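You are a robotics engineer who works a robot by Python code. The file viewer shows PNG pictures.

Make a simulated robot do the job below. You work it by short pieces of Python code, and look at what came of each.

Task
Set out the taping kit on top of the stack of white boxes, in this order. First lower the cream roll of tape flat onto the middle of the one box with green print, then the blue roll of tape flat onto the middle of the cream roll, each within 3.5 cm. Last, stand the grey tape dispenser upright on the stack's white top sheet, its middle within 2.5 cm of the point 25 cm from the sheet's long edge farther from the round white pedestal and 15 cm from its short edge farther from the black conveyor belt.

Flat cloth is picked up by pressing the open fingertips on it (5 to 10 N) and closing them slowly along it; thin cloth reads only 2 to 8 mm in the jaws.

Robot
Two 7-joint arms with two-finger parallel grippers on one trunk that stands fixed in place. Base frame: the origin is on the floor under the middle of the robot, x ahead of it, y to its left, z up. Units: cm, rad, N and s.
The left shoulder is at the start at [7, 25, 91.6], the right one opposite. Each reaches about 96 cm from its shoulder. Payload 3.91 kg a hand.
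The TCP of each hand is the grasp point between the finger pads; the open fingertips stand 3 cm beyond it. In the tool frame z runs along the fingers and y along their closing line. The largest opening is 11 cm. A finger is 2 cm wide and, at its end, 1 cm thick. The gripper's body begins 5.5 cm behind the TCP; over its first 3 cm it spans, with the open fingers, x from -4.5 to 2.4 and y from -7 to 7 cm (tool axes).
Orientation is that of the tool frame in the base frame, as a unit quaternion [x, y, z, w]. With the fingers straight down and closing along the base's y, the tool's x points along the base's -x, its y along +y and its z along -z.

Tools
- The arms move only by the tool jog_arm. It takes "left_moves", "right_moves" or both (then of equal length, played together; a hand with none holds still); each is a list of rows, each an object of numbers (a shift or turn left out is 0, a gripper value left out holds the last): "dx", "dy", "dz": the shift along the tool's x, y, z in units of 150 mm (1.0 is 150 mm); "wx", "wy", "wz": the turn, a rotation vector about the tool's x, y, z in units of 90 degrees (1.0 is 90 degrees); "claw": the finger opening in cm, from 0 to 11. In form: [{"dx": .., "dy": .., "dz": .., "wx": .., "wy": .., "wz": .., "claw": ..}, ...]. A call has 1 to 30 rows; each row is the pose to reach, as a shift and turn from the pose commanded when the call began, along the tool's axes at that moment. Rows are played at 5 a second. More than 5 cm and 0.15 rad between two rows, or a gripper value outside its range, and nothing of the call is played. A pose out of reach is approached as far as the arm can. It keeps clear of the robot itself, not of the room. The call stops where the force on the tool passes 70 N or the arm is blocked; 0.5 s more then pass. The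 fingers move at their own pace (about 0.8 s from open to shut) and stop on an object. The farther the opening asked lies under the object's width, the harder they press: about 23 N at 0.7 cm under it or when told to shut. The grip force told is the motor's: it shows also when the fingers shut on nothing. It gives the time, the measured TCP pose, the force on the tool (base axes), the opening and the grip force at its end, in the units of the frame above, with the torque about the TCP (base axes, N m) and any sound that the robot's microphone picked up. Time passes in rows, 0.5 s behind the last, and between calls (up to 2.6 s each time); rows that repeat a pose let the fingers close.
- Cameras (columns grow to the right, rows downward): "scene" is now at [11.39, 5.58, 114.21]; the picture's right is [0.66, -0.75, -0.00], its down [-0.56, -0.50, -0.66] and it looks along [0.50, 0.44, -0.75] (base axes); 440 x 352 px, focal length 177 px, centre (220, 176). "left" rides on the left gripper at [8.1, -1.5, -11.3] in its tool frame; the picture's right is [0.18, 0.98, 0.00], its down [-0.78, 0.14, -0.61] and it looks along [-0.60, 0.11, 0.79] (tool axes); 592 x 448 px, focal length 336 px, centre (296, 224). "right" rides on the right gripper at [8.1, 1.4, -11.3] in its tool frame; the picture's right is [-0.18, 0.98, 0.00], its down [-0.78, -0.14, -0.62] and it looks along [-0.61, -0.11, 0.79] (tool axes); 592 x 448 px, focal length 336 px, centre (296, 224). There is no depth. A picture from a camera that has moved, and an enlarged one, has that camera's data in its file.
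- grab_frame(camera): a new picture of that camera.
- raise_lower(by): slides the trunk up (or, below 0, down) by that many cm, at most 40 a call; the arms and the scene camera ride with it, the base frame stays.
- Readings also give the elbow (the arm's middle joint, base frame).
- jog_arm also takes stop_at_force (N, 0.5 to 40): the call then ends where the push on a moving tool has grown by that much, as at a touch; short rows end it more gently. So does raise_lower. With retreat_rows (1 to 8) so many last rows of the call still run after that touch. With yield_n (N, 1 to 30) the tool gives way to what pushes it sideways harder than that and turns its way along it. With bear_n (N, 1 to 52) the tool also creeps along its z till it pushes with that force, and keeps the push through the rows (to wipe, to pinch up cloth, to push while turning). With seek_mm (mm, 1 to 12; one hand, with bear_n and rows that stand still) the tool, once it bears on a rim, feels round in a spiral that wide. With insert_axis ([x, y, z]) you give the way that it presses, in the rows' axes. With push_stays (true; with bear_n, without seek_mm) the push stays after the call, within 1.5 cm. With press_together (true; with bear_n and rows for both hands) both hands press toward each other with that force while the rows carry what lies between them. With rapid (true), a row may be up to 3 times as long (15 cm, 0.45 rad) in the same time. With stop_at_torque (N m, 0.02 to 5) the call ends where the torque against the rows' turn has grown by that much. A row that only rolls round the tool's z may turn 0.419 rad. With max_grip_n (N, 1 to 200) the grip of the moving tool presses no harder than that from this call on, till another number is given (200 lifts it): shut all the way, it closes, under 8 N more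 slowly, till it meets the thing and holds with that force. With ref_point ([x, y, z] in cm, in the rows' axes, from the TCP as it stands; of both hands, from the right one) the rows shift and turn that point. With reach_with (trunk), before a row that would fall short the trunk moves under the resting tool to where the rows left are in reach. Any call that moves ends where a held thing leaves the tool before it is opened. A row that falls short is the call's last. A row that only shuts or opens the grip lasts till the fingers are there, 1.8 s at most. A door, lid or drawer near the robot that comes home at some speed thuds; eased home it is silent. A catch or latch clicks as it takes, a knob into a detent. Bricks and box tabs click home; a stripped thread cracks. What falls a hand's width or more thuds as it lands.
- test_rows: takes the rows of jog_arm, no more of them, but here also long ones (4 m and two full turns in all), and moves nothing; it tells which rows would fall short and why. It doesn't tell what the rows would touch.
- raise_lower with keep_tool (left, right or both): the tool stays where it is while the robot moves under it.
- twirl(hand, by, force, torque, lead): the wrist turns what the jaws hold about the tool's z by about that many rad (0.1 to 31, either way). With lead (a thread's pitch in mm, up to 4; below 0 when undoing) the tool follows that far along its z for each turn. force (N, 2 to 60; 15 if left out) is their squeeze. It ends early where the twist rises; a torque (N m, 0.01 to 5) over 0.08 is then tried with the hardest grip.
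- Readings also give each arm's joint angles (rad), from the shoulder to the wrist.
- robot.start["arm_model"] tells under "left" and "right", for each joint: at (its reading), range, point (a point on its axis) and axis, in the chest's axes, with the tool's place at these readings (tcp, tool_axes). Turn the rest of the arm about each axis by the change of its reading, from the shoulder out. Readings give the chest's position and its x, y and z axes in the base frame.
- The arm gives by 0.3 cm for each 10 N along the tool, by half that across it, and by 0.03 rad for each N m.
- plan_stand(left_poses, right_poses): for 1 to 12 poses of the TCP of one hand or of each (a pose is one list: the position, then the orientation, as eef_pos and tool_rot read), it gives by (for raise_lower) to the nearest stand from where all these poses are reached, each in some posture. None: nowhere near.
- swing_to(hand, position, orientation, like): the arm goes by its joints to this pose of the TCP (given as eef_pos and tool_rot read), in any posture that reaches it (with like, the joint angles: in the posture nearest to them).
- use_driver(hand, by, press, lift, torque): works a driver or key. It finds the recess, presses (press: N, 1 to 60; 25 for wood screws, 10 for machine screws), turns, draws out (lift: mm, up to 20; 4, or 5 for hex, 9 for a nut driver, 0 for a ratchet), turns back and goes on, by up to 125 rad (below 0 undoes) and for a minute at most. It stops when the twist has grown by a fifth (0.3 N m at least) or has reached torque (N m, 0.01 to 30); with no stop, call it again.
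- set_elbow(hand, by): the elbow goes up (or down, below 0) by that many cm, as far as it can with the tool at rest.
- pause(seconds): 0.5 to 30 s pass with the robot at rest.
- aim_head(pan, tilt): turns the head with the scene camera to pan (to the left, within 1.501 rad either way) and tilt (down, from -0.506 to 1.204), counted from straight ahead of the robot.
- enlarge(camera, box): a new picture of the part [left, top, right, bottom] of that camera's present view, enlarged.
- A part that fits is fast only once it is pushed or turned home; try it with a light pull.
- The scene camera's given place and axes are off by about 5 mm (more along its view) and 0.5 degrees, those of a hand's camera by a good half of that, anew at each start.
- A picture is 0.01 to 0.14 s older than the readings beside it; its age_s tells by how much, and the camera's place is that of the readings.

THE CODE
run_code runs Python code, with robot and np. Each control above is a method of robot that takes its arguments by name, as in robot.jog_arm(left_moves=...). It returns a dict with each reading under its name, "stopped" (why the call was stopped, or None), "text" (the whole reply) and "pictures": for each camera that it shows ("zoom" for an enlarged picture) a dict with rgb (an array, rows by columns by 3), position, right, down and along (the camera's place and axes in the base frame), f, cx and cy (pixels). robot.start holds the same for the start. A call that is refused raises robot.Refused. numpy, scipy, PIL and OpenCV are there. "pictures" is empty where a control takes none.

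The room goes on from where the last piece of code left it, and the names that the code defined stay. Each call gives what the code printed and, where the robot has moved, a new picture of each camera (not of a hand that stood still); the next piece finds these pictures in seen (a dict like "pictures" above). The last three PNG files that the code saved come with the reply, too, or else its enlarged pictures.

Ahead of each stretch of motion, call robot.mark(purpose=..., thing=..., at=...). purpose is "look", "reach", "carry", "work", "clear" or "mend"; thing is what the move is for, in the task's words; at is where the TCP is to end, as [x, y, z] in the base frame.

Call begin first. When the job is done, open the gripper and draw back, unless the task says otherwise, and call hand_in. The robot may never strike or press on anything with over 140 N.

Request:
begin()

```text
The code runs in /workdir/runs/start0.
t: 0.0
left_eef_pos: [34.31, 46.46, 103.85]
left_tool_rot: [0.0, 1.0, -0.001, 0.0]
left_contact_force: [0.3, -0.5, -0.4]
left_torque: [0.01, 0.01, 0.0]
left_grip_width: 11.0
left_finger_force: 0.0
left_joint angles: [0.389, 2.159, 0.105, 1.948, 2.297, -1.808, 0.38]
left_elbow: [0.27, 58.02, 113.34]
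right_eef_pos: [54.29, 10.62, 105.11]
right_tool_rot: [0.0, 1.0, -0.001, -0.001]
right_contact_force: [0.3, -0.4, -0.3]
right_torque: [-0.03, -0.01, 0.01]
right_grip_width: 11.04
right_finger_force: 0.1
right_joint angles: [1.979, -0.049, -1.236, 1.126, -1.309, 2.011, -1.84]
right_elbow: [43.09, -21.11, 107.96]
trunk travel left (down, up): [-35.1, 58.9]
chest position: [0.27, 0.27, 91.6]
chest axes: [[1.0, 0.0004, -0.0028], [-0.0004, 1.0, -0.002], [0.0028, 0.002, 1.0]]
head pan, tilt: [0.723, 0.845]
at 0 s; pictures: scene, right, left
```

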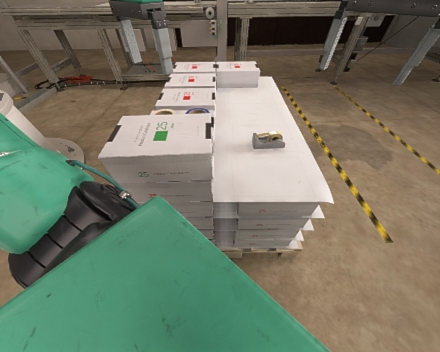

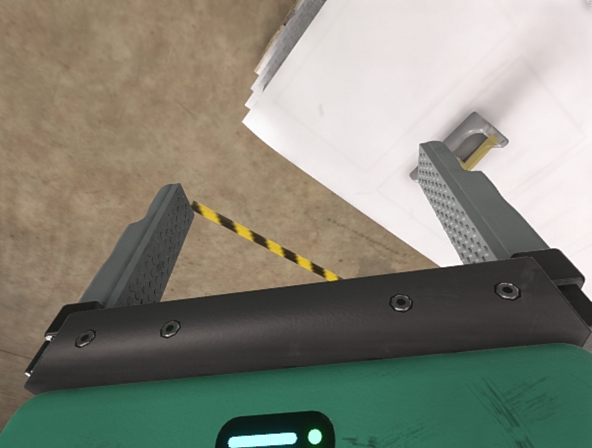

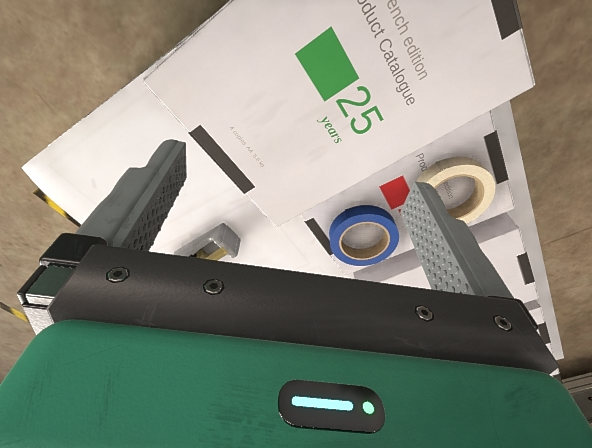

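```python
import numpy as np
from PIL import Image
print(robot.start.keys())
for k,p in robot.start['pictures'].items():
    print(k,{a:(b if a!='rgb' else b.shape) for a,b in p.items()})
print(robot.start['arm_model'])
S0=robot.start['pictures']
Z={}
def zoom(cam,box,name):
    r=robot.enlarge(camera=cam,box=box)
    p=r['pictures']['zoom']; Z[name]=p
    Image.fromarray(p['rgb']).save(name+'.png')
    print(name,{a:(b if a!='rgb' else b.shape) for a,b in p.items()})
    return p
zoom('scene',[80,40,350,270],'s_all')
zoom('scene',[0,0,440,352],'s_full')
zoom('scene',[90,80,230,190],'s_box')
```

```text
dict_keys(['stopped', 'text', 't', 'left_eef_pos', 'left_tool_rot', 'left_contact_force', 'left_torque', 'left_grip_width', 'left_finger_force', 'left_joint angles', 'left_elbow', 'right_eef_pos', 'right_tool_rot', 'right_contact_force', 'right_torque', 'right_grip_width', 'right_finger_force', 'right_joint angles', 'right_elbow', 'trunk travel left (down, up)', 'chest position', 'chest axes', 'head pan, tilt', 'pictures', 'arm_model'])
scene {'position': array([ 11.39,   5.58, 114.21]), 'right': array([ 6.611e-01, -7.503e-01, -4.000e-04]), 'down': array([-0.5627, -0.4955, -0.6617]), 'along': array([ 0.4962,  0.4377, -0.7498]), 'f': 177.2, 'cx': 220.0, 'cy': 176.0, 'age_s': 0.032, 'rgb': (352, 440, 3)}
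right {'position': array([ 46.06,  12.23, 116.25]), 'right': array([ 0.1772,  0.9842, -0.0018]), 'down': array([ 0.7757, -0.1385,  0.6158]), 'along': array([ 0.6057, -0.1105, -0.788 ]), 'f': 335.7, 'cx': 296.0, 'cy': 224.0, 'age_s': 0.04, 'rgb': (448, 592, 3)}
left {'position': array([ 26.29,  45.03, 115.22]), 'right': array([-0.1788,  0.9838, -0.0027]), 'down': array([0.7761, 0.1428, 0.6143]), 'along': array([ 0.6048,  0.1077, -0.7891]), 'f': 335.7, 'cx': 296.0, 'cy': 224.0, 'age_s': 0.034, 'rgb': (448, 592, 3)}
{'left': {'at': [0.38956, 2.15967, 0.10507, 1.94849, 2.29755, -1.80799, 0.38013], 'range': [[-1.15192, 2.96706], [-0.40143, 2.56563], [-2.56563, 2.56563], [0.03491, 2.51327], [-2.86234, 2.86234], [-2.00713, 2.00713], [-3.00197, 3.00197]], 'point': [[6.74, 17.25, 0.09], [6.74, 24.81, 0.1], [4.19, 34.78, 6.28], [0.01, 57.92, 21.62], [10.95, 55.14, 25.74], [33.63, 46.05, 31.74], [33.65, 46.06, 26.24]], 'axis': [[0.0, -1.0, -0.002], [0.924, -0.0008, 0.3824], [0.2124, -0.8305, -0.5149], [0.4132, 0.5538, -0.7229], [-0.9015, 0.3613, -0.2384], [-0.371, -0.9286, -0.0044], [-0.0049, -0.0027, 1.0]], 'slides': [False, False, False, False, False, False, False], 'tcp': [33.72, 46.1, 12.74], 'tool_axes': [[-1.0, 0.0001, -0.0049], [0.0, 1.0, 0.0027], [0.0049, 0.0027, -1.0]]}, 'right': {'at': [1.97885, -0.04869, -1.23552, 1.12591, -1.30882, 2.0101, -1.8387], 'range': [[-1.15192, 2.96706], [-0.40143, 2.56563], [-2.56563, 2.56563], [0.03491, 2.51327], [-2.86234, 2.86234], [-2.00713, 2.00713], [-3.00197, 3.00197]], 'point': [[6.74, -17.63, 0.02], [6.74, -25.19, 0.0], [17.73, -24.61, 4.79], [43.02, -21.38, 16.53], [47.63, -11.79, 22.09], [53.61, 10.14, 32.89], [53.63, 10.15, 27.39]], 'axis': [[0.0, -1.0, -0.002], [0.3994, 0.0019, -0.9168], [0.9157, 0.0479, 0.399], [-0.3625, -0.3304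, 0.8715], [0.2374, 0.8715, 0.4291], [-0.9644, 0.2645, -0.0036], [0.0046, 0.0031, -1.0]], 'slides': [False, False, False, False, False, False, False], 'tcp': [53.69, 10.19, 13.89], 'tool_axes': [[-1.0, -0.0003, -0.0046], [-0.0003, 1.0, 0.0031], [0.0046, 0.0031, -1.0]]}}
s_all {'position': array([ 11.39,   5.58, 114.21]), 'right': array([ 6.611e-01, -7.503e-01, -4.000e-04]), 'down': array([-0.5627, -0.4955, -0.6617]), 'along': array([ 0.4962,  0.4377, -0.7498]), 'f': 271.1, 'cx': 227.7, 'cy': 208.1, 'age_s': 0.032, 'rgb': (352, 440, 3)}
s_full {'position': array([ 11.39,   5.58, 114.21]), 'right': array([ 6.611e-01, -7.503e-01, -4.000e-04]), 'down': array([-0.5627, -0.4955, -0.6617]), 'along': array([ 0.4962,  0.4377, -0.7498]), 'f': 177.2, 'cx': 220.0, 'cy': 176.0, 'age_s': 0.032, 'rgb': (352, 440, 3)}
s_box {'position': array([ 11.39,   5.58, 114.21]), 'right': array([ 6.611e-01, -7.503e-01, -4.000e-04]), 'down': array([-0.5627, -0.4955, -0.6617]), 'along': array([ 0.4962,  0.4377, -0.7498]), 'f': 556.8, 'cx': 408.6, 'cy': 304.9, 'age_s': 0.032, 'rgb': (352, 440, 3)}
at 0 s; pictures: s_all.png, s_full.png, s_box.png
```

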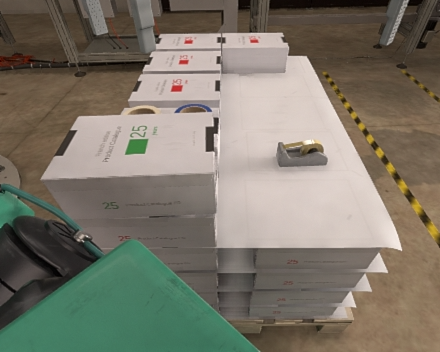

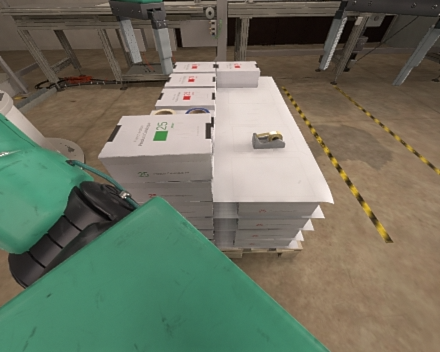

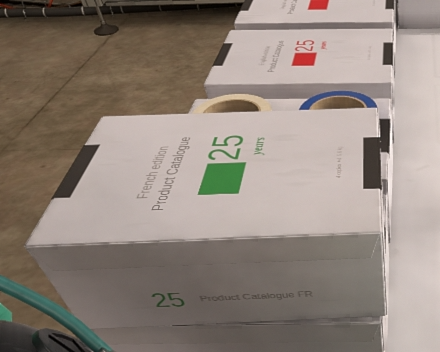

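```python
def ray(p,u,v):
    d=np.array(p['along'])+(u-p['cx'])/p['f']*np.array(p['right'])+(v-p['cy'])/p['f']*np.array(p['down'])
    return np.array(p['position'],float),d/np.linalg.norm(d)
def onz(p,u,v,z):
    o,d=ray(p,u,v); return o+d*(z-o[2])/d[2]
def proj(p,X):
    d=np.array(X,float)-p['position']; a=d@p['along']
    return np.array([p['cx']+p['f']*(d@p['right'])/a,p['cy']+p['f']*(d@p['down'])/a]).T
def tri(*obs):
    A=np.zeros((3,3));b=np.zeros(3)
    rs=[ray(*o) for o in obs]
    for o,d in rs:
        M=np.eye(3)-np.outer(d,d);A+=M;b+=M@o
    X=np.linalg.solve(A,b)
    return X,[round(float(np.linalg.norm(np.cross(X-o,d))),2) for o,d in rs]
def zoom(cam,box,name,up=2):
    r=robot.enlarge(camera=cam,box=box)
    p=r['pictures']['zoom']; Z[name]=p
    im=Image.fromarray(p['rgb']); im.resize((im.width*up,im.height*up),Image.LANCZOS).save(name+'.png')
    print(name,p['f'],p['cx'],p['cy'],p['rgb'].shape)
    return p
zoom('scene',[240,115,300,163],'s_disp')
zoom('scene',[150,45,300,165],'s_far')
zoom('scene',[200,160,350,280],'s_near')
```

```text
s_disp 1299.2 -146.7 447.3 (352, 440, 3)
s_far 519.7 205.3 384.3 (352, 440, 3)
s_near 519.7 58.7 46.9 (352, 440, 3)
at 0 s; pictures: s_disp.png, s_far.png, s_near.png
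```

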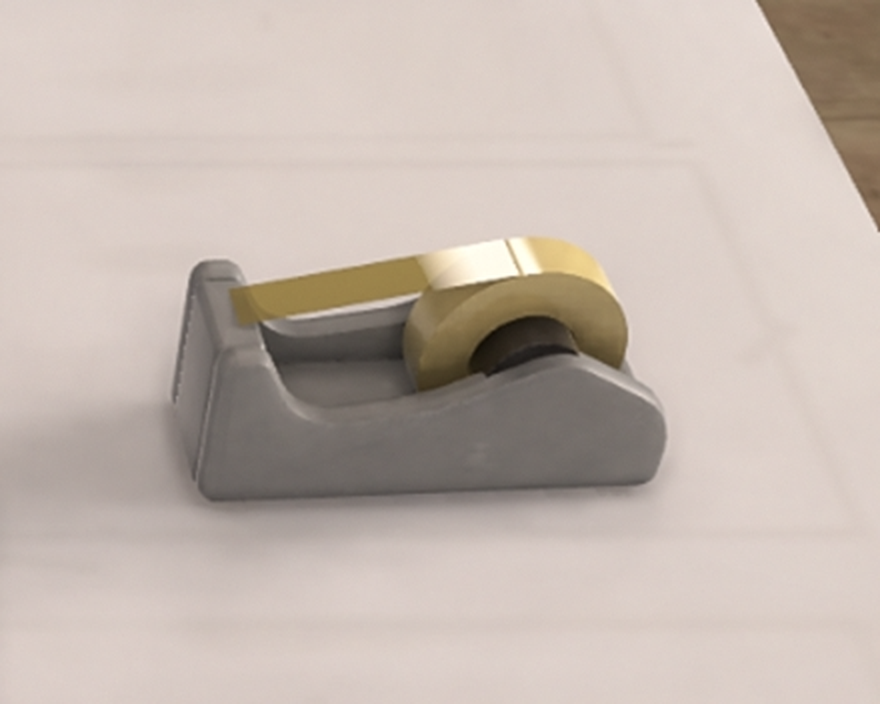

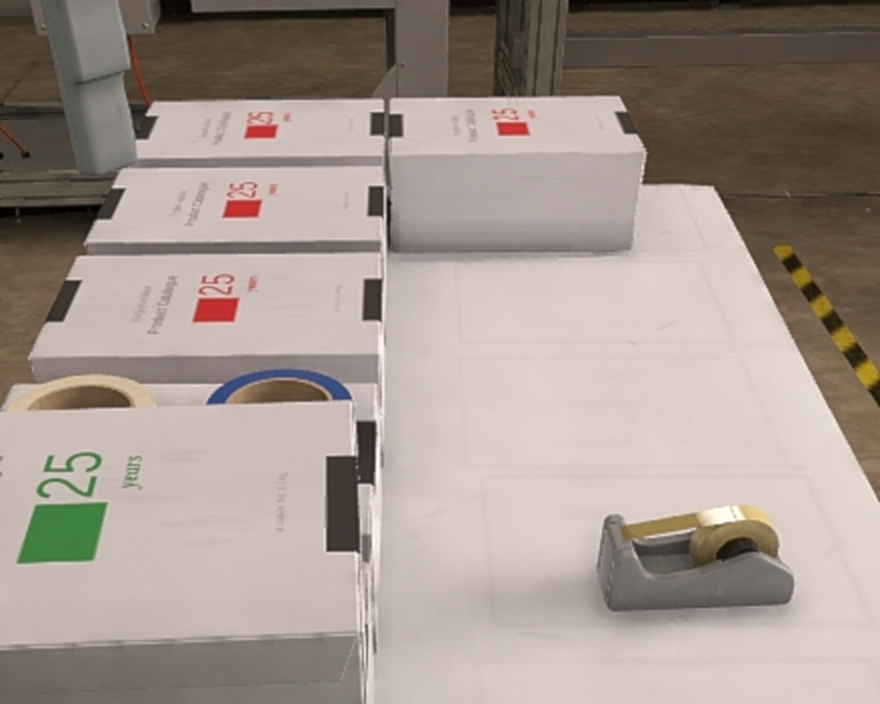

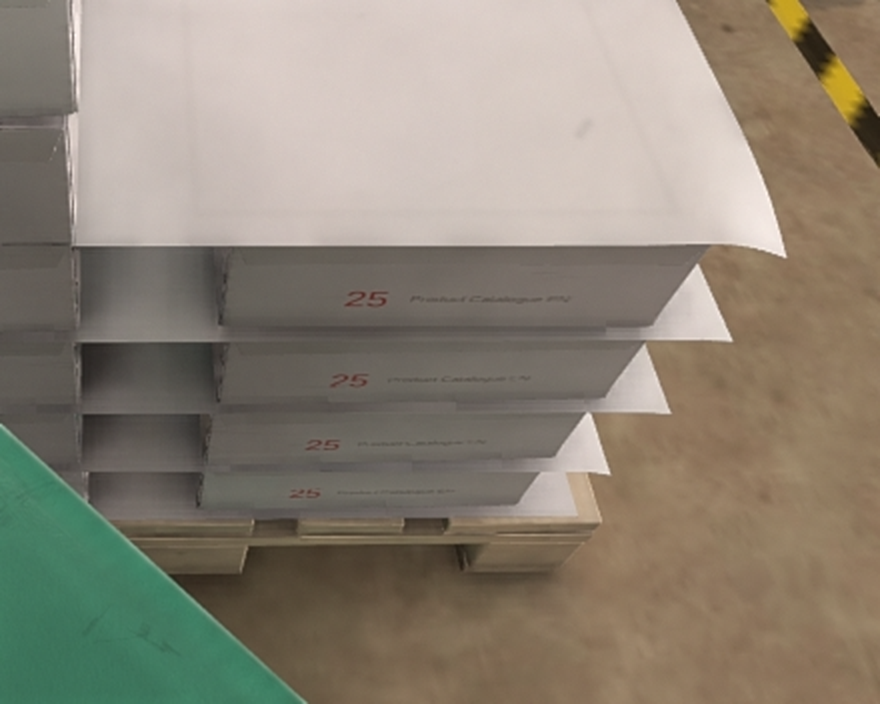

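```python
zoom('scene',[0,60,130,190],'s_ped')
zoom('scene',[0,0,440,110],'s_conv')
zoom('left',[310,130,520,290],'l_rolls')
```

```text
s_ped 479.7 595.7 314.1 (352, 440, 3)
s_conv 177.2 220.0 176.0 (352, 440, 3)
l_rolls 939.8 -37.2 263.2 (448, 592, 3)
at 0 s; pictures: s_ped.png, s_conv.png, l_rolls.png
```

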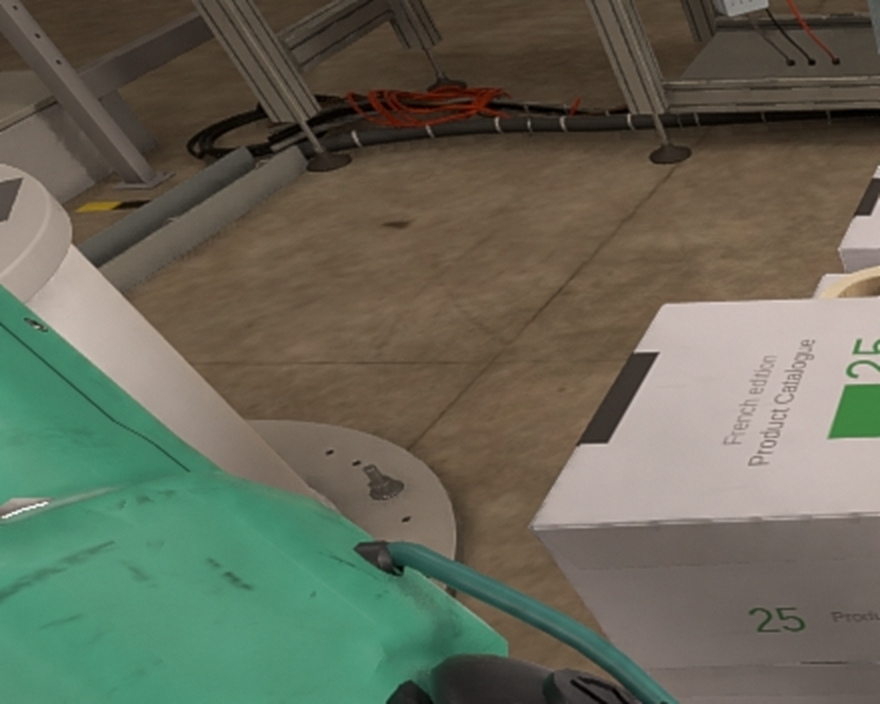

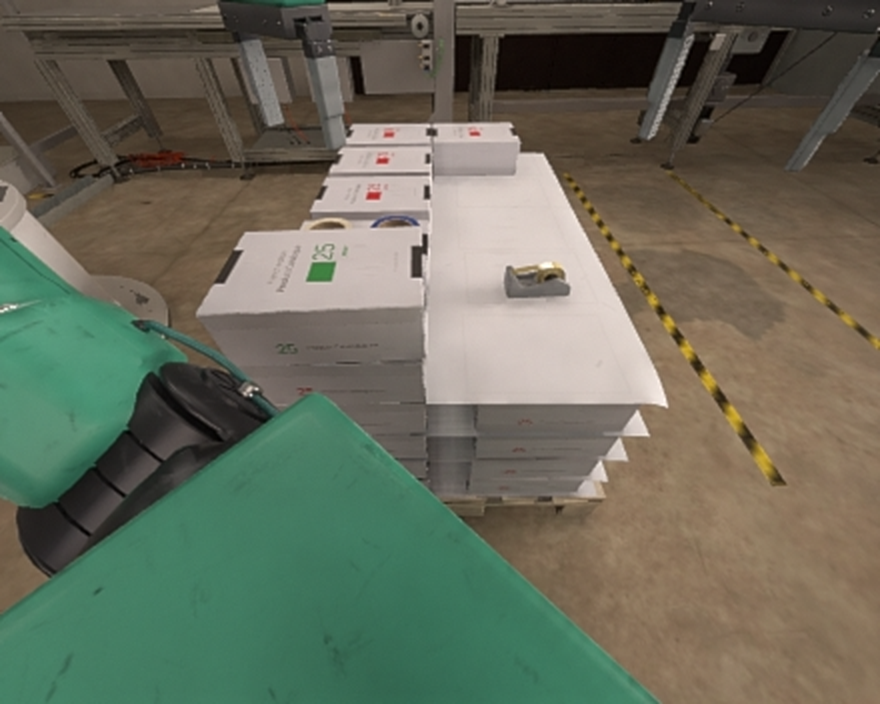

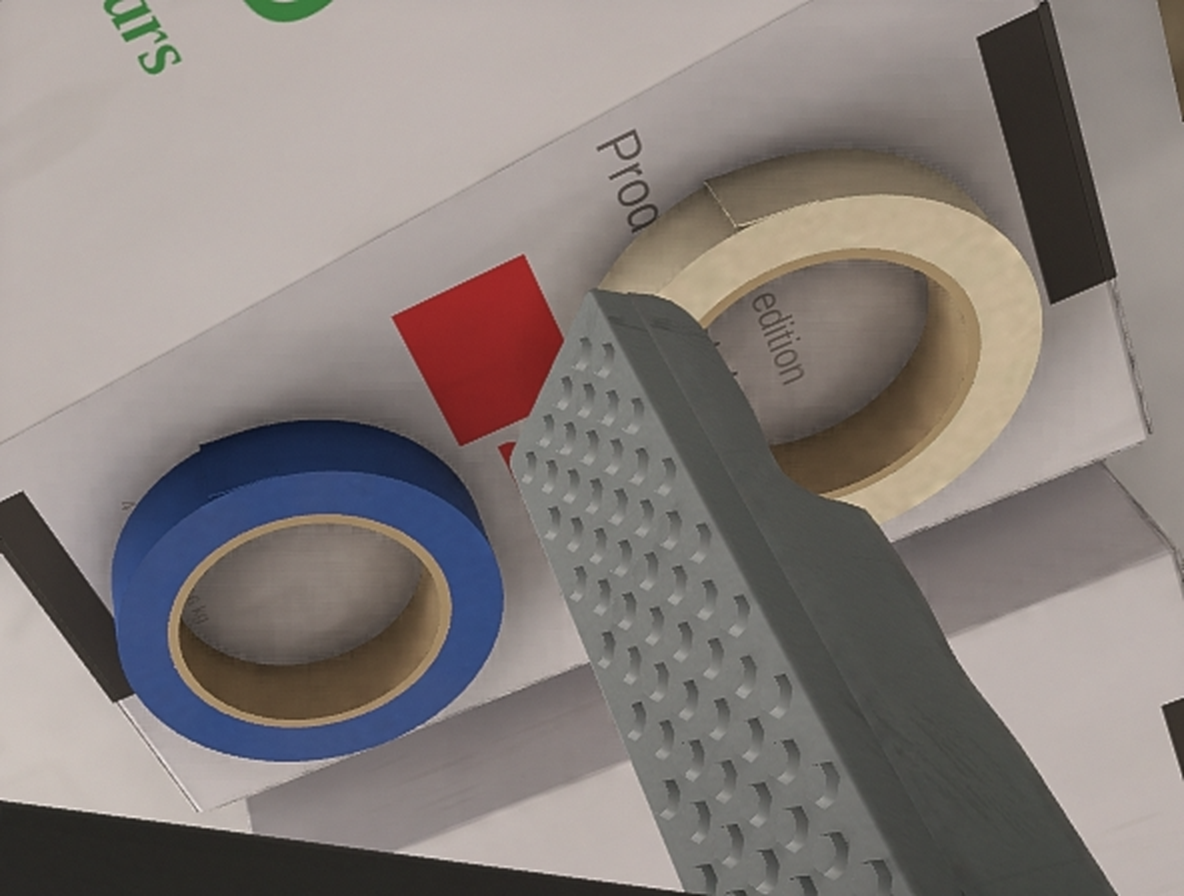

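```python
zoom('left',[0,0,592,448],'l_full')
zoom('right',[0,0,592,448],'r_full')
zoom('right',[390,95,530,200],'r_disp')
```

```text
l_full 335.7 296.0 224.0 (448, 592, 3)
r_full 335.7 296.0 224.0 (448, 592, 3)
r_disp 1419.4 -397.5 547.5 (448, 592, 3)
at 0 s; pictures: l_full.png, r_full.png, r_disp.png
```

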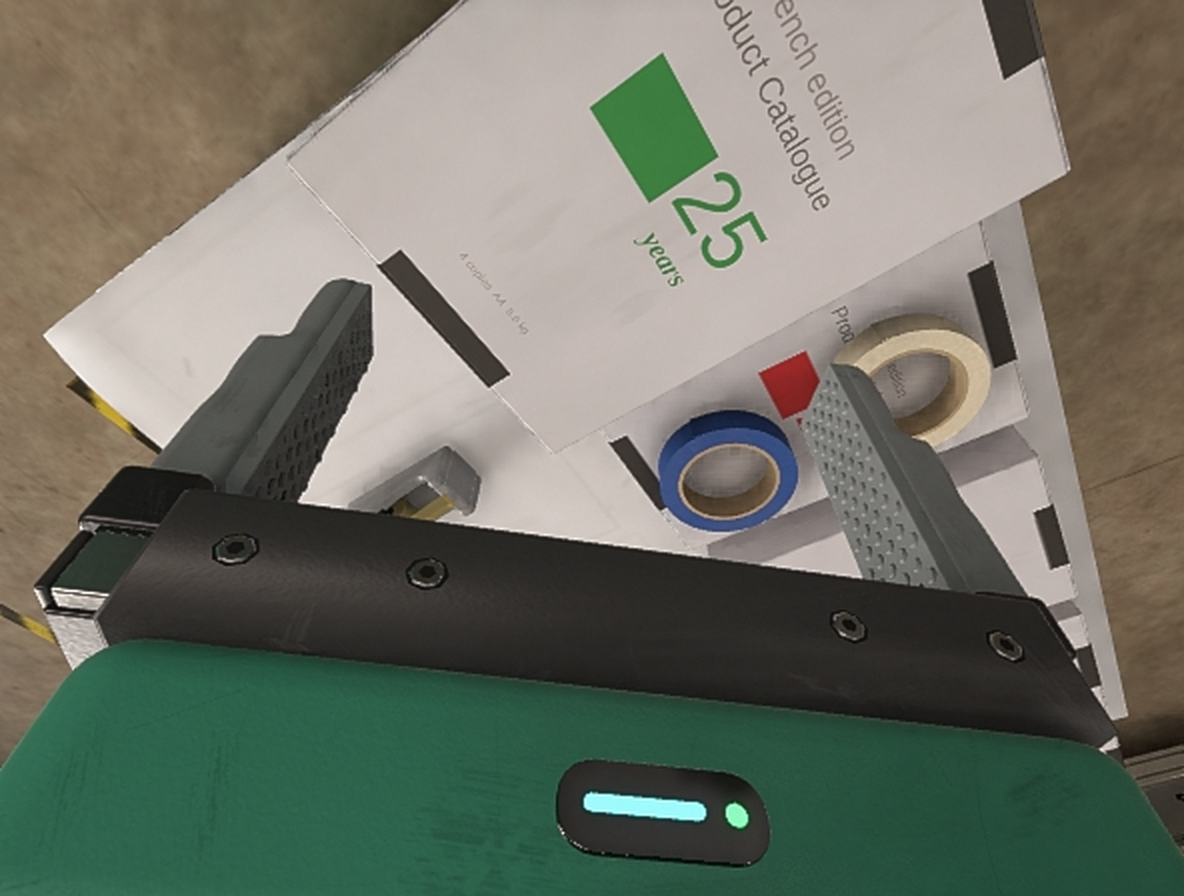

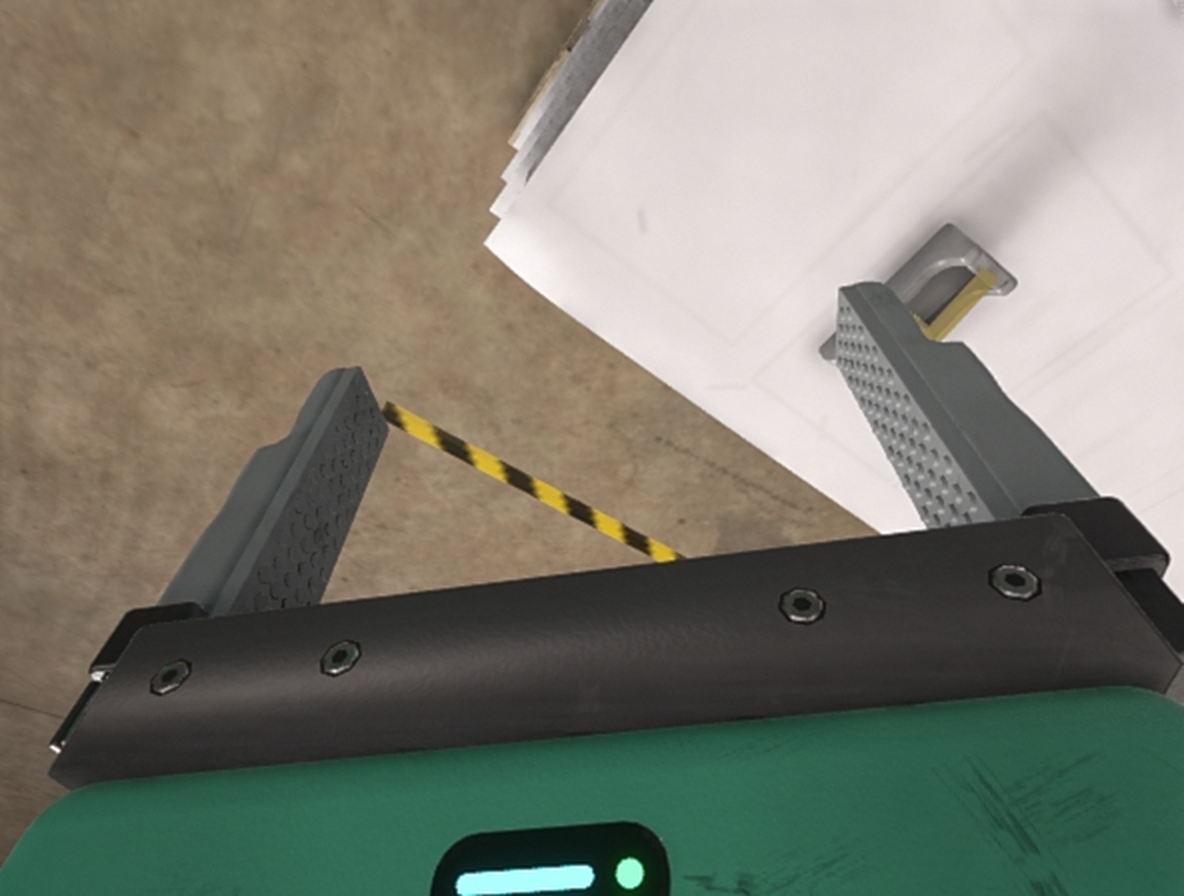

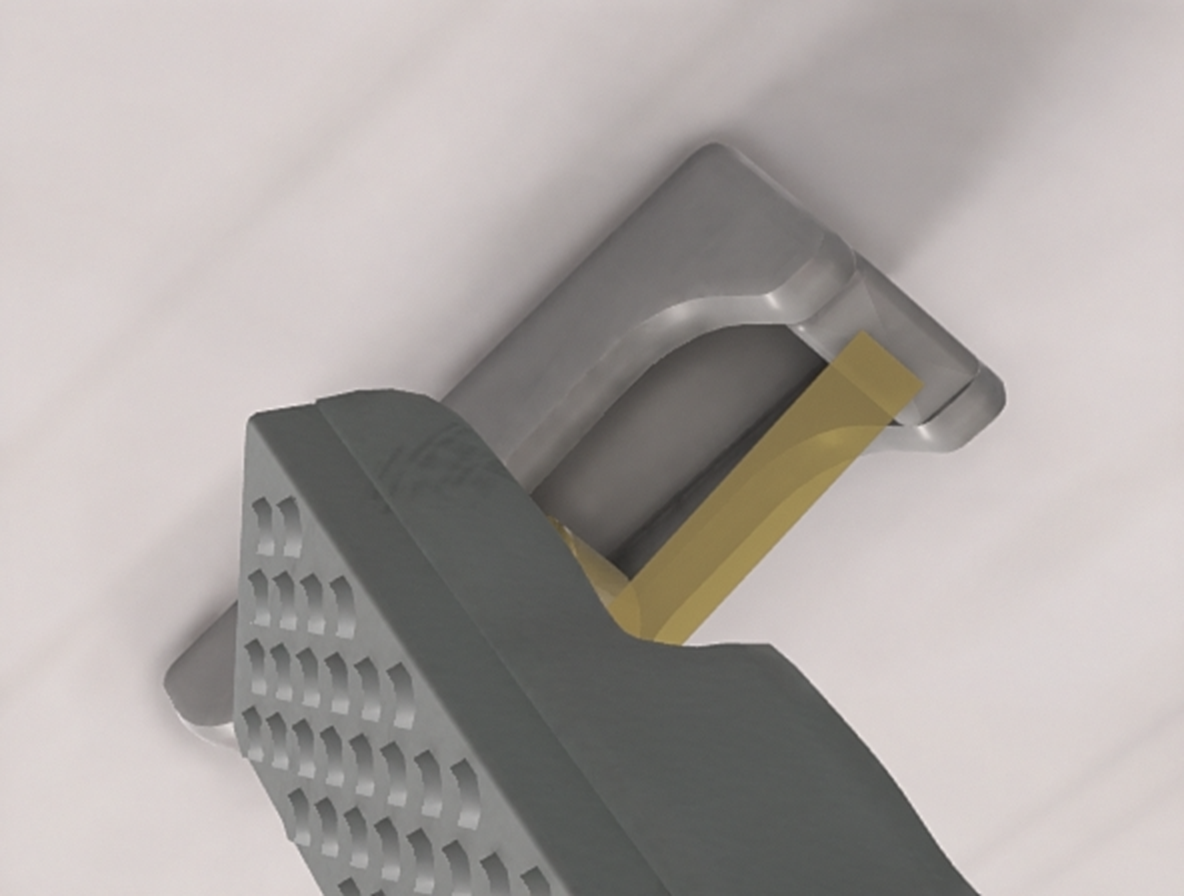

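```python
np.set_printoptions(precision=2,suppress=True)
def o(n,u,v,s=2): return (Z[n],u/s,v/s)
F={
'box NR':[o('s_box',382,233,1),o('l_full',287,158)],
'box FR':[o('s_box',378,109,1),o('l_full',553,453)],
'box FL':[o('s_box',101,116,1),o('l_full',1068,170)],
'g NR':[o('s_box',244,194,1),o('l_full',590,107)],
'g NL':[o('s_box',198,194,1),o('l_full',662,53)],
'g FL':[o('s_box',206,163,1),o('l_full',718,158)],
'g FR':[o('s_box',246,162,1),o('l_full',650,203)],
'sheet c':[o('s_near',786,258),o('r_full',484,243),o('l_full',44,335)],
'smudge':[o('s_near',585,127),o('r_full',643,220)],
'tape1':[o('s_disp',230,290),o('r_disp',922,383)],
'tape2':[o('s_disp',236,324),o('r_disp',864,331)],
'dispNL':[o('s_disp',205,498),o('r_disp',715,142)],
'box2 FL':[o('s_far',11,385),o('l_rolls',1146,440)],
'box2 FR':[o('s_far',376,384),o('l_rolls',200,811)],
'box3 NL':[o('s_far',29,359),o('l_rolls',1172,550)],
}
P={}
for k,v in F.items():
    X,e=tri(*v);P[k]=X;print(k,X,e)
```

```text
box NR [37.7  32.09 81.44] [0.16, 0.16]
box FR [53.29 47.25 81.21] [0.06, 0.06]
box FL [31.37 69.03 81.57] [0.04, 0.04]
g NR [33.05 45.92 81.37] [0.28, 0.28]
g NL [30.13 48.67 81.76] [0.08, 0.08]
g FL [33.74 52.37 81.73] [0.04, 0.04]
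g FR [36.5  49.68 81.6 ] [0.06, 0.06]
sheet c [66.9  -2.1  56.94] [0.59, 0.56, 0.04]
smudge [66.48 12.23 59.32] [0.66, 0.66]
tape1 [73.94 39.38 65.41] [0.75, 0.75]
tape2 [72.79 38.3  65.2 ] [0.69, 0.69]
dispNL [70.95 37.4  59.87] [0.78, 0.78]
box2 FL [51.67 86.72 69.1 ] [0.13, 0.13]
box2 FR [72.1  63.01 69.33] [0.04, 0.04]
box3 NL [55.82 90.44 68.54] [0.03, 0.03]
at 0 s; pictures: none, as the robot has not moved
```

```python
import cv2
def mosaic(cam,n=4):
    base=robot.grab_frame(camera=cam)['pictures'][cam]
    H,W=base['rgb'].shape[:2]
    out=np.zeros((H*n,W*n,3),np.uint8)
    for i in range(n):
        for j in range(n):
            p=robot.enlarge(camera=cam,box=[j*W//n,i*H//n,(j+1)*W//n,(i+1)*H//n])['pictures']['zoom']
            t=p['rgb'].astype(float)
            ref=base['rgb'][i*H//n:(i+1)*H//n,j*W//n:(j+1)*W//n].reshape(-1,3).mean(0)
            t*=ref/t.reshape(-1,3).mean(0)
            out[i*H:(i+1)*H,j*W:(j+1)*W]=np.clip(t,0,255)
            assert abs(p['f']-n*base['f'])<1.5 and abs(p['cx']+j*W-n*base['cx'])<1 and abs(p['cy']+i*H-n*base['cy'])<1,(p['f'],p['cx'],p['cy'])
    m=dict(base);m.update(rgb=out,f=base['f']*n,cx=base['cx']*n,cy=base['cy']*n)
    return m
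M0={c:mosaic(c) for c in ['scene','left','right']}
for c in M0: Image.fromarray(M0[c]['rgb']).save('M0_'+c+'.jpg',quality=95)
th=np.radians(43.0)
def frame(th): return np.array([np.cos(th),np.sin(th),0]),np.array([np.sin(th),-np.cos(th),0])
U,V=frame(th) # U away, V to the right
def ortho(p,z,vr,ur,s=8,grid=10):
    vs=np.arange(vr[0],vr[1],1/s)+.5/s;us=np.arange(ur[1],ur[0],-1/s)-.5/s
    vv,uu=np.meshgrid(vs,us)
    X=uu[...,None]*U+vv[...,None]*V+np.array([0,0,z])
    q=proj(p,X.reshape(-1,3)).reshape(*uu.shape,2).astype(np.float32)-0.5
    im=cv2.remap(p['rgb'],q[...,0],q[...,1],cv2.INTER_LINEAR)
    if grid:
        ov=im.copy()
        for v in np.arange(np.ceil(vr[0]/grid)*grid,vr[1],grid):
            x=int((v-vr[0])*s);cv2.line(ov,(x,0),(x,im.shape[0]),(0,120,255),1);cv2.putText(im,'%d'%v,(x+2,12),0,.4,(255,255,0));cv2.putText(ov,'%d'%v,(x+2,12),0,.4,(255,255,0))
        for u in np.arange(np.ceil(ur[0]/grid)*grid,ur[1],grid):
            y=int((ur[1]-u)*s);cv2.line(ov,(0,y),(im.shape[1],y),(0,120,255),1);cv2.putText(im,'%d'%u,(2,y-2),0,.4,(255,255,0));cv2.putText(ov,'%d'%u,(2,y-2),0,.4,(255,255,0))
        im=cv2.addWeighted(im,.65,ov,.35,0)
    return im
Image.fromarray(ortho(M0['scene'],59.3,(-45,60),(35,180),7)).save('a.png')
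Image.fromarray(ortho(M0['right'],59.3,(-10,60),(35,110),12)).save('b.png')
Image.fromarray(ortho(M0['left'],59.3,(-45,60),(35,180),7)).save('c.png')
```

```text
at 0 s; pictures: a.png, b.png, c.png
```

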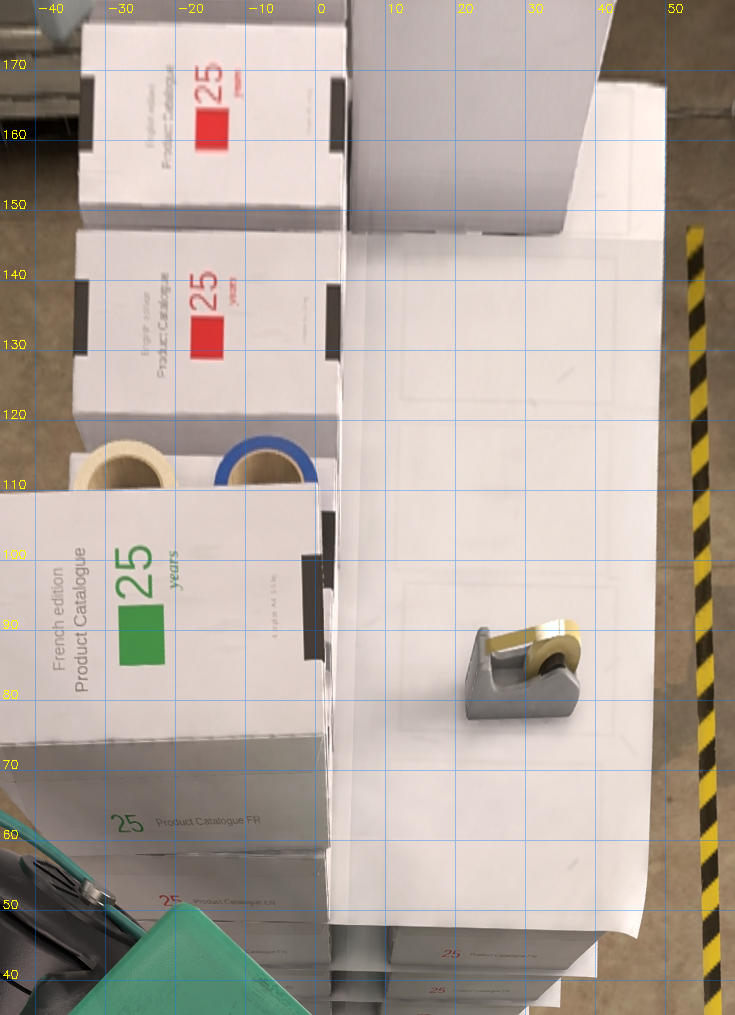

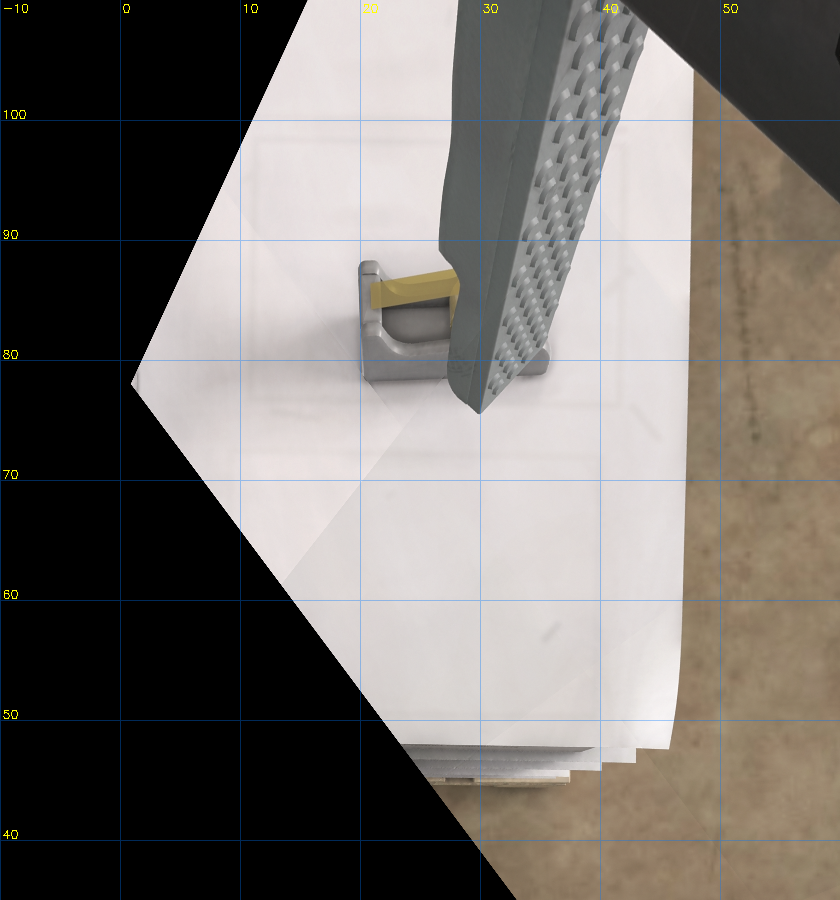

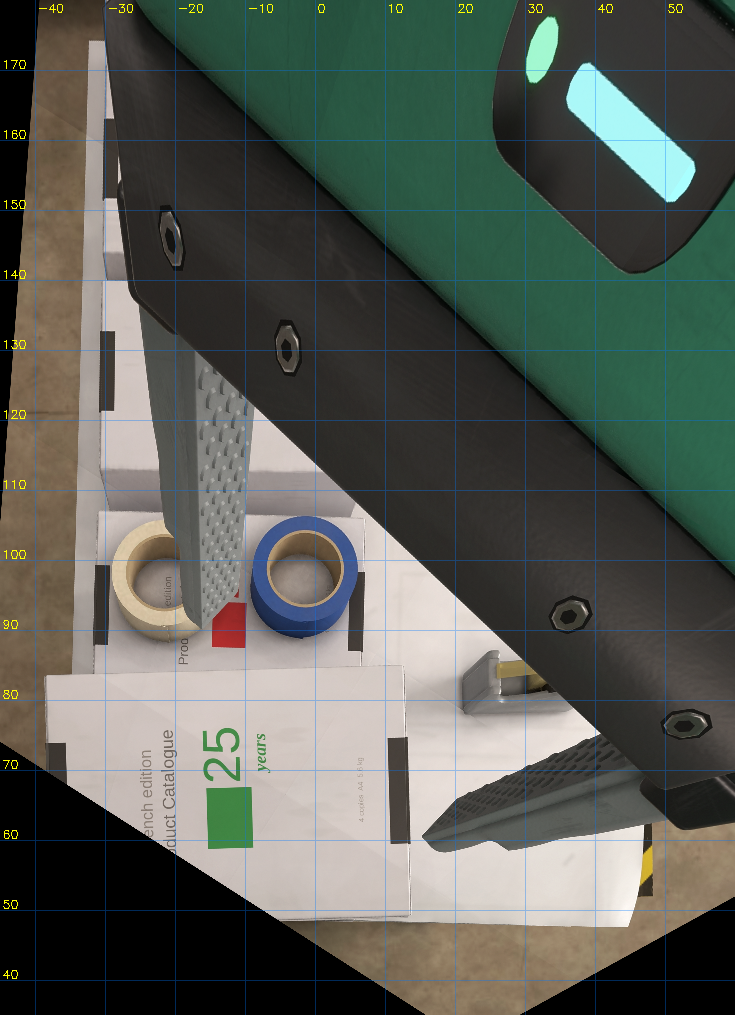

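```python
im=M0['scene']['rgb']
Image.fromarray(im[:420,:900]).resize((1350,630),Image.LANCZOS).save('a.png')
Image.fromarray(im[:420,860:]).resize((1350,630),Image.LANCZOS).save('b.png')
Image.fromarray(M0['left']['rgb'][1100:,1900:]).save('c.png')
```

```text
at 0 s; pictures: a.png, b.png, c.png
```

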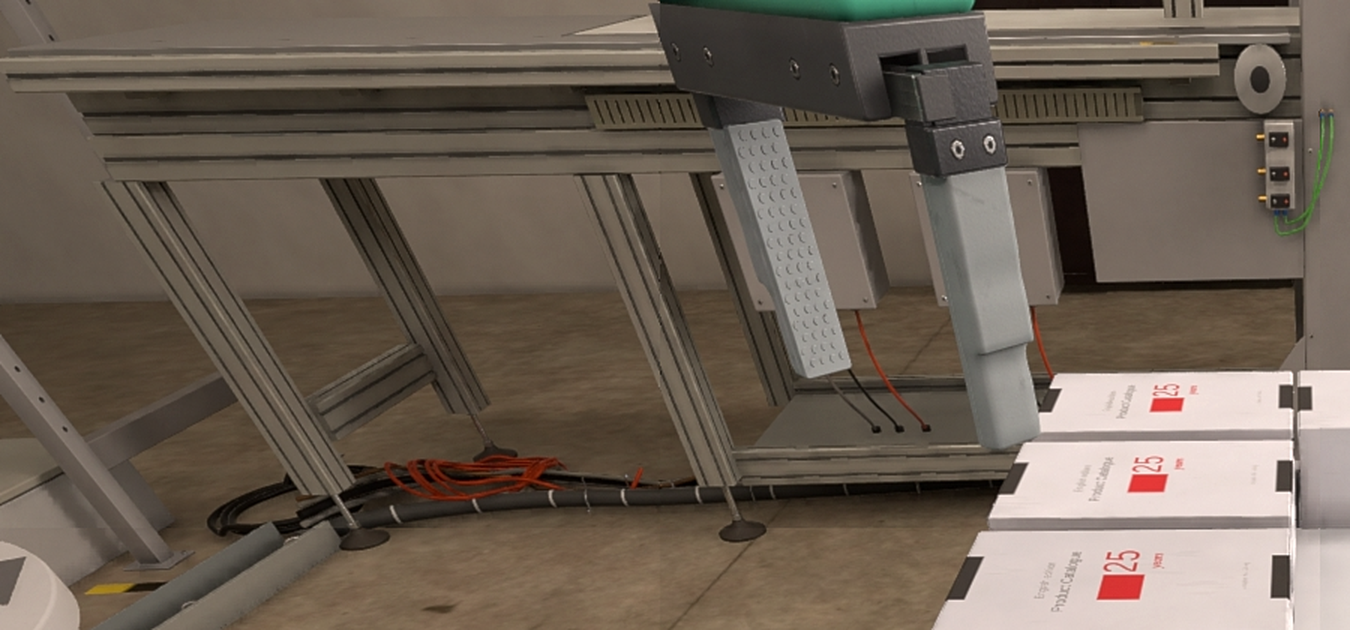

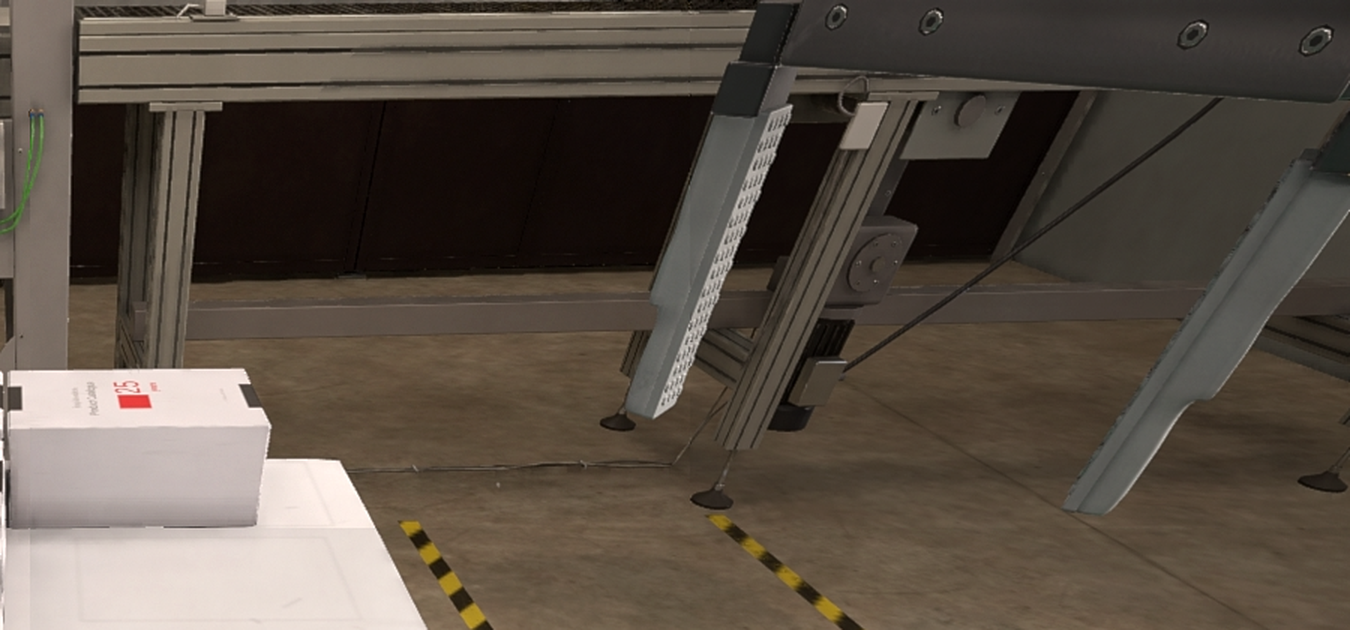

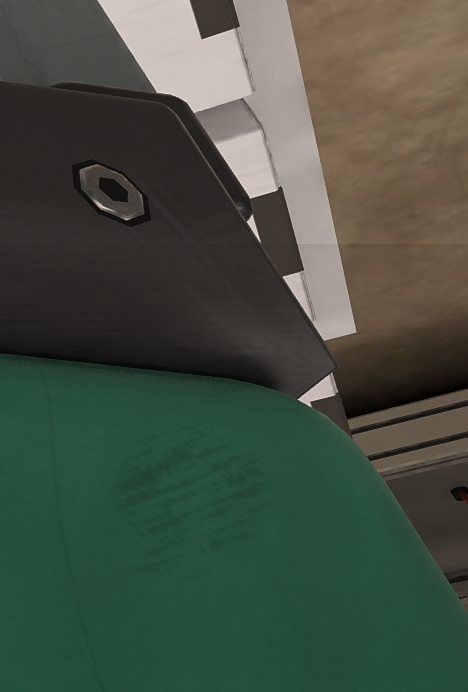

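```python
Image.fromarray(ortho(M0['scene'],70.3,(-35,10),(70,125),18,5)).save('a.png')
Image.fromarray(ortho(M0['left'],70.3,(-35,10),(70,125),18,5)).save('b.png')
Image.fromarray(np.hstack([ortho(M0[c],81.5,(-33,7),(44,75),18,5) for c in ['scene','left']])).save('c.png')
```

```text
at 0 s; pictures: a.png, b.png, c.png
```

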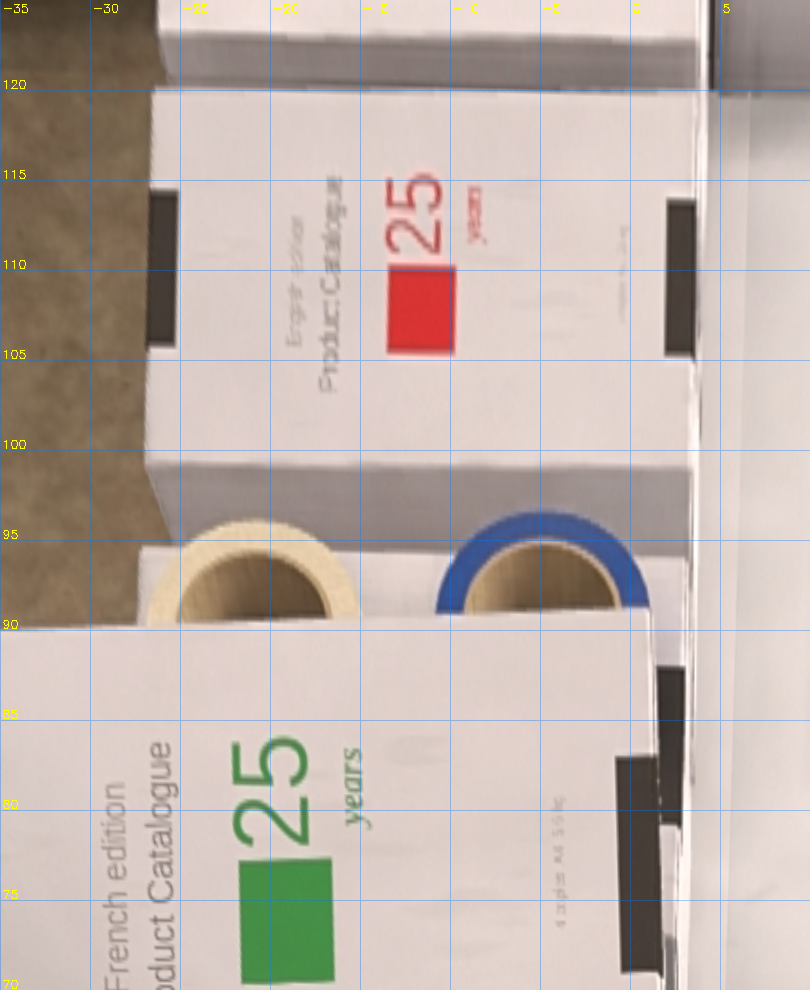

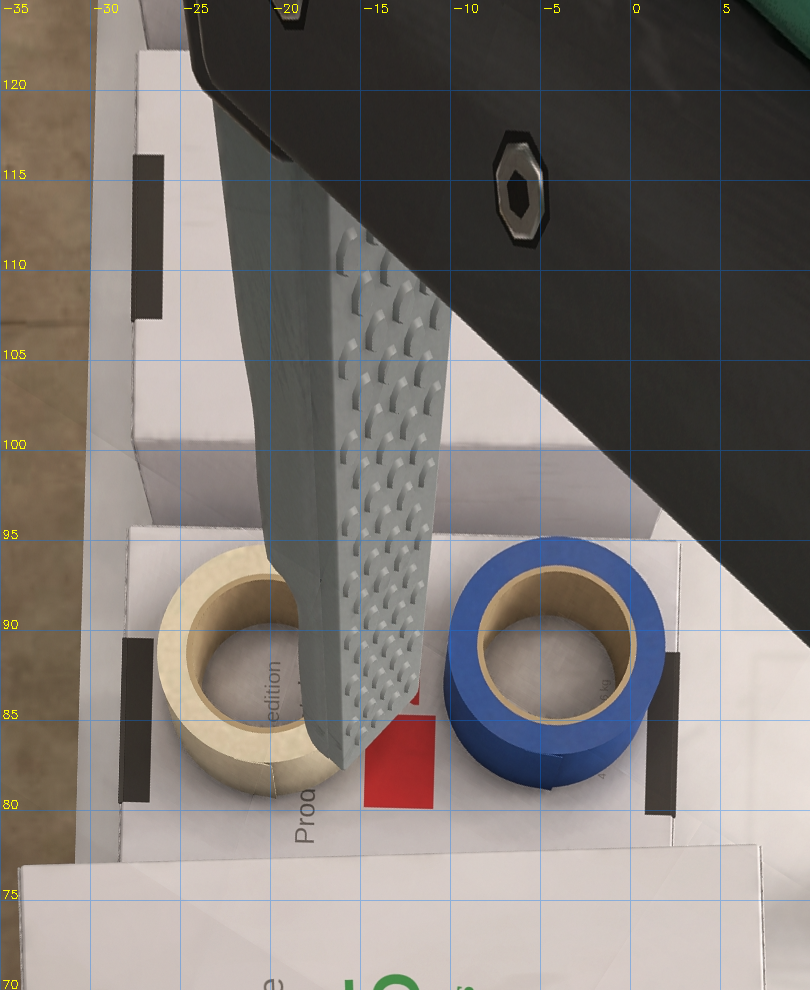

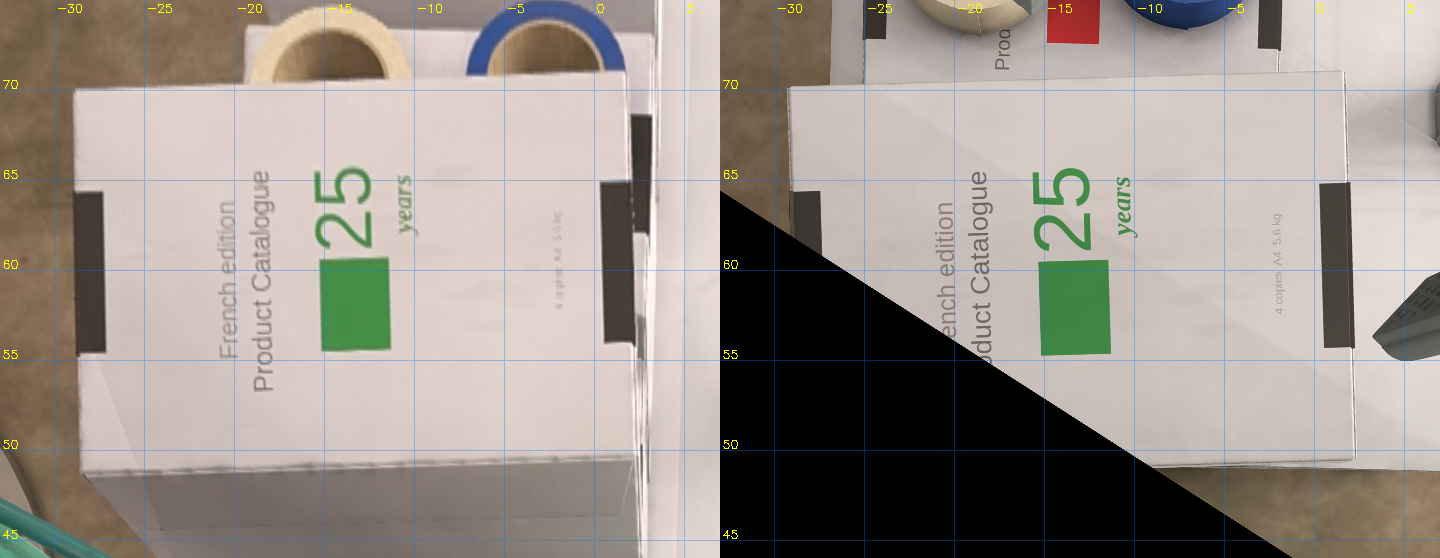

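```python
Image.fromarray(np.hstack([ortho(M0[c],0,(85,115),(50,110),14,5) for c in ['scene','left','right']])).save('a.png')
def enh(im):
    g=cv2.cvtColor(im,cv2.COLOR_RGB2GRAY).astype(float)
    h=np.clip(160+(cv2.GaussianBlur(g,(0,0),1.2)-cv2.medianBlur(g.astype(np.uint8),41))*8,0,255).astype(np.uint8)
    return cv2.addWeighted(np.dstack([h]*3),.5,im,.5,0)
Image.fromarray(np.hstack([enh(ortho(M0[c],59.3,(5,52),(43,103),14,0)) for c in ['scene','right']])).save('b.png')
Image.fromarray(np.hstack([ortho(M0[c],65.3,(16,38),(66,86),22,0) for c in ['scene','left','right']])).save('c.png')
```

```text
at 0 s; pictures: a.png, b.png, c.png
```

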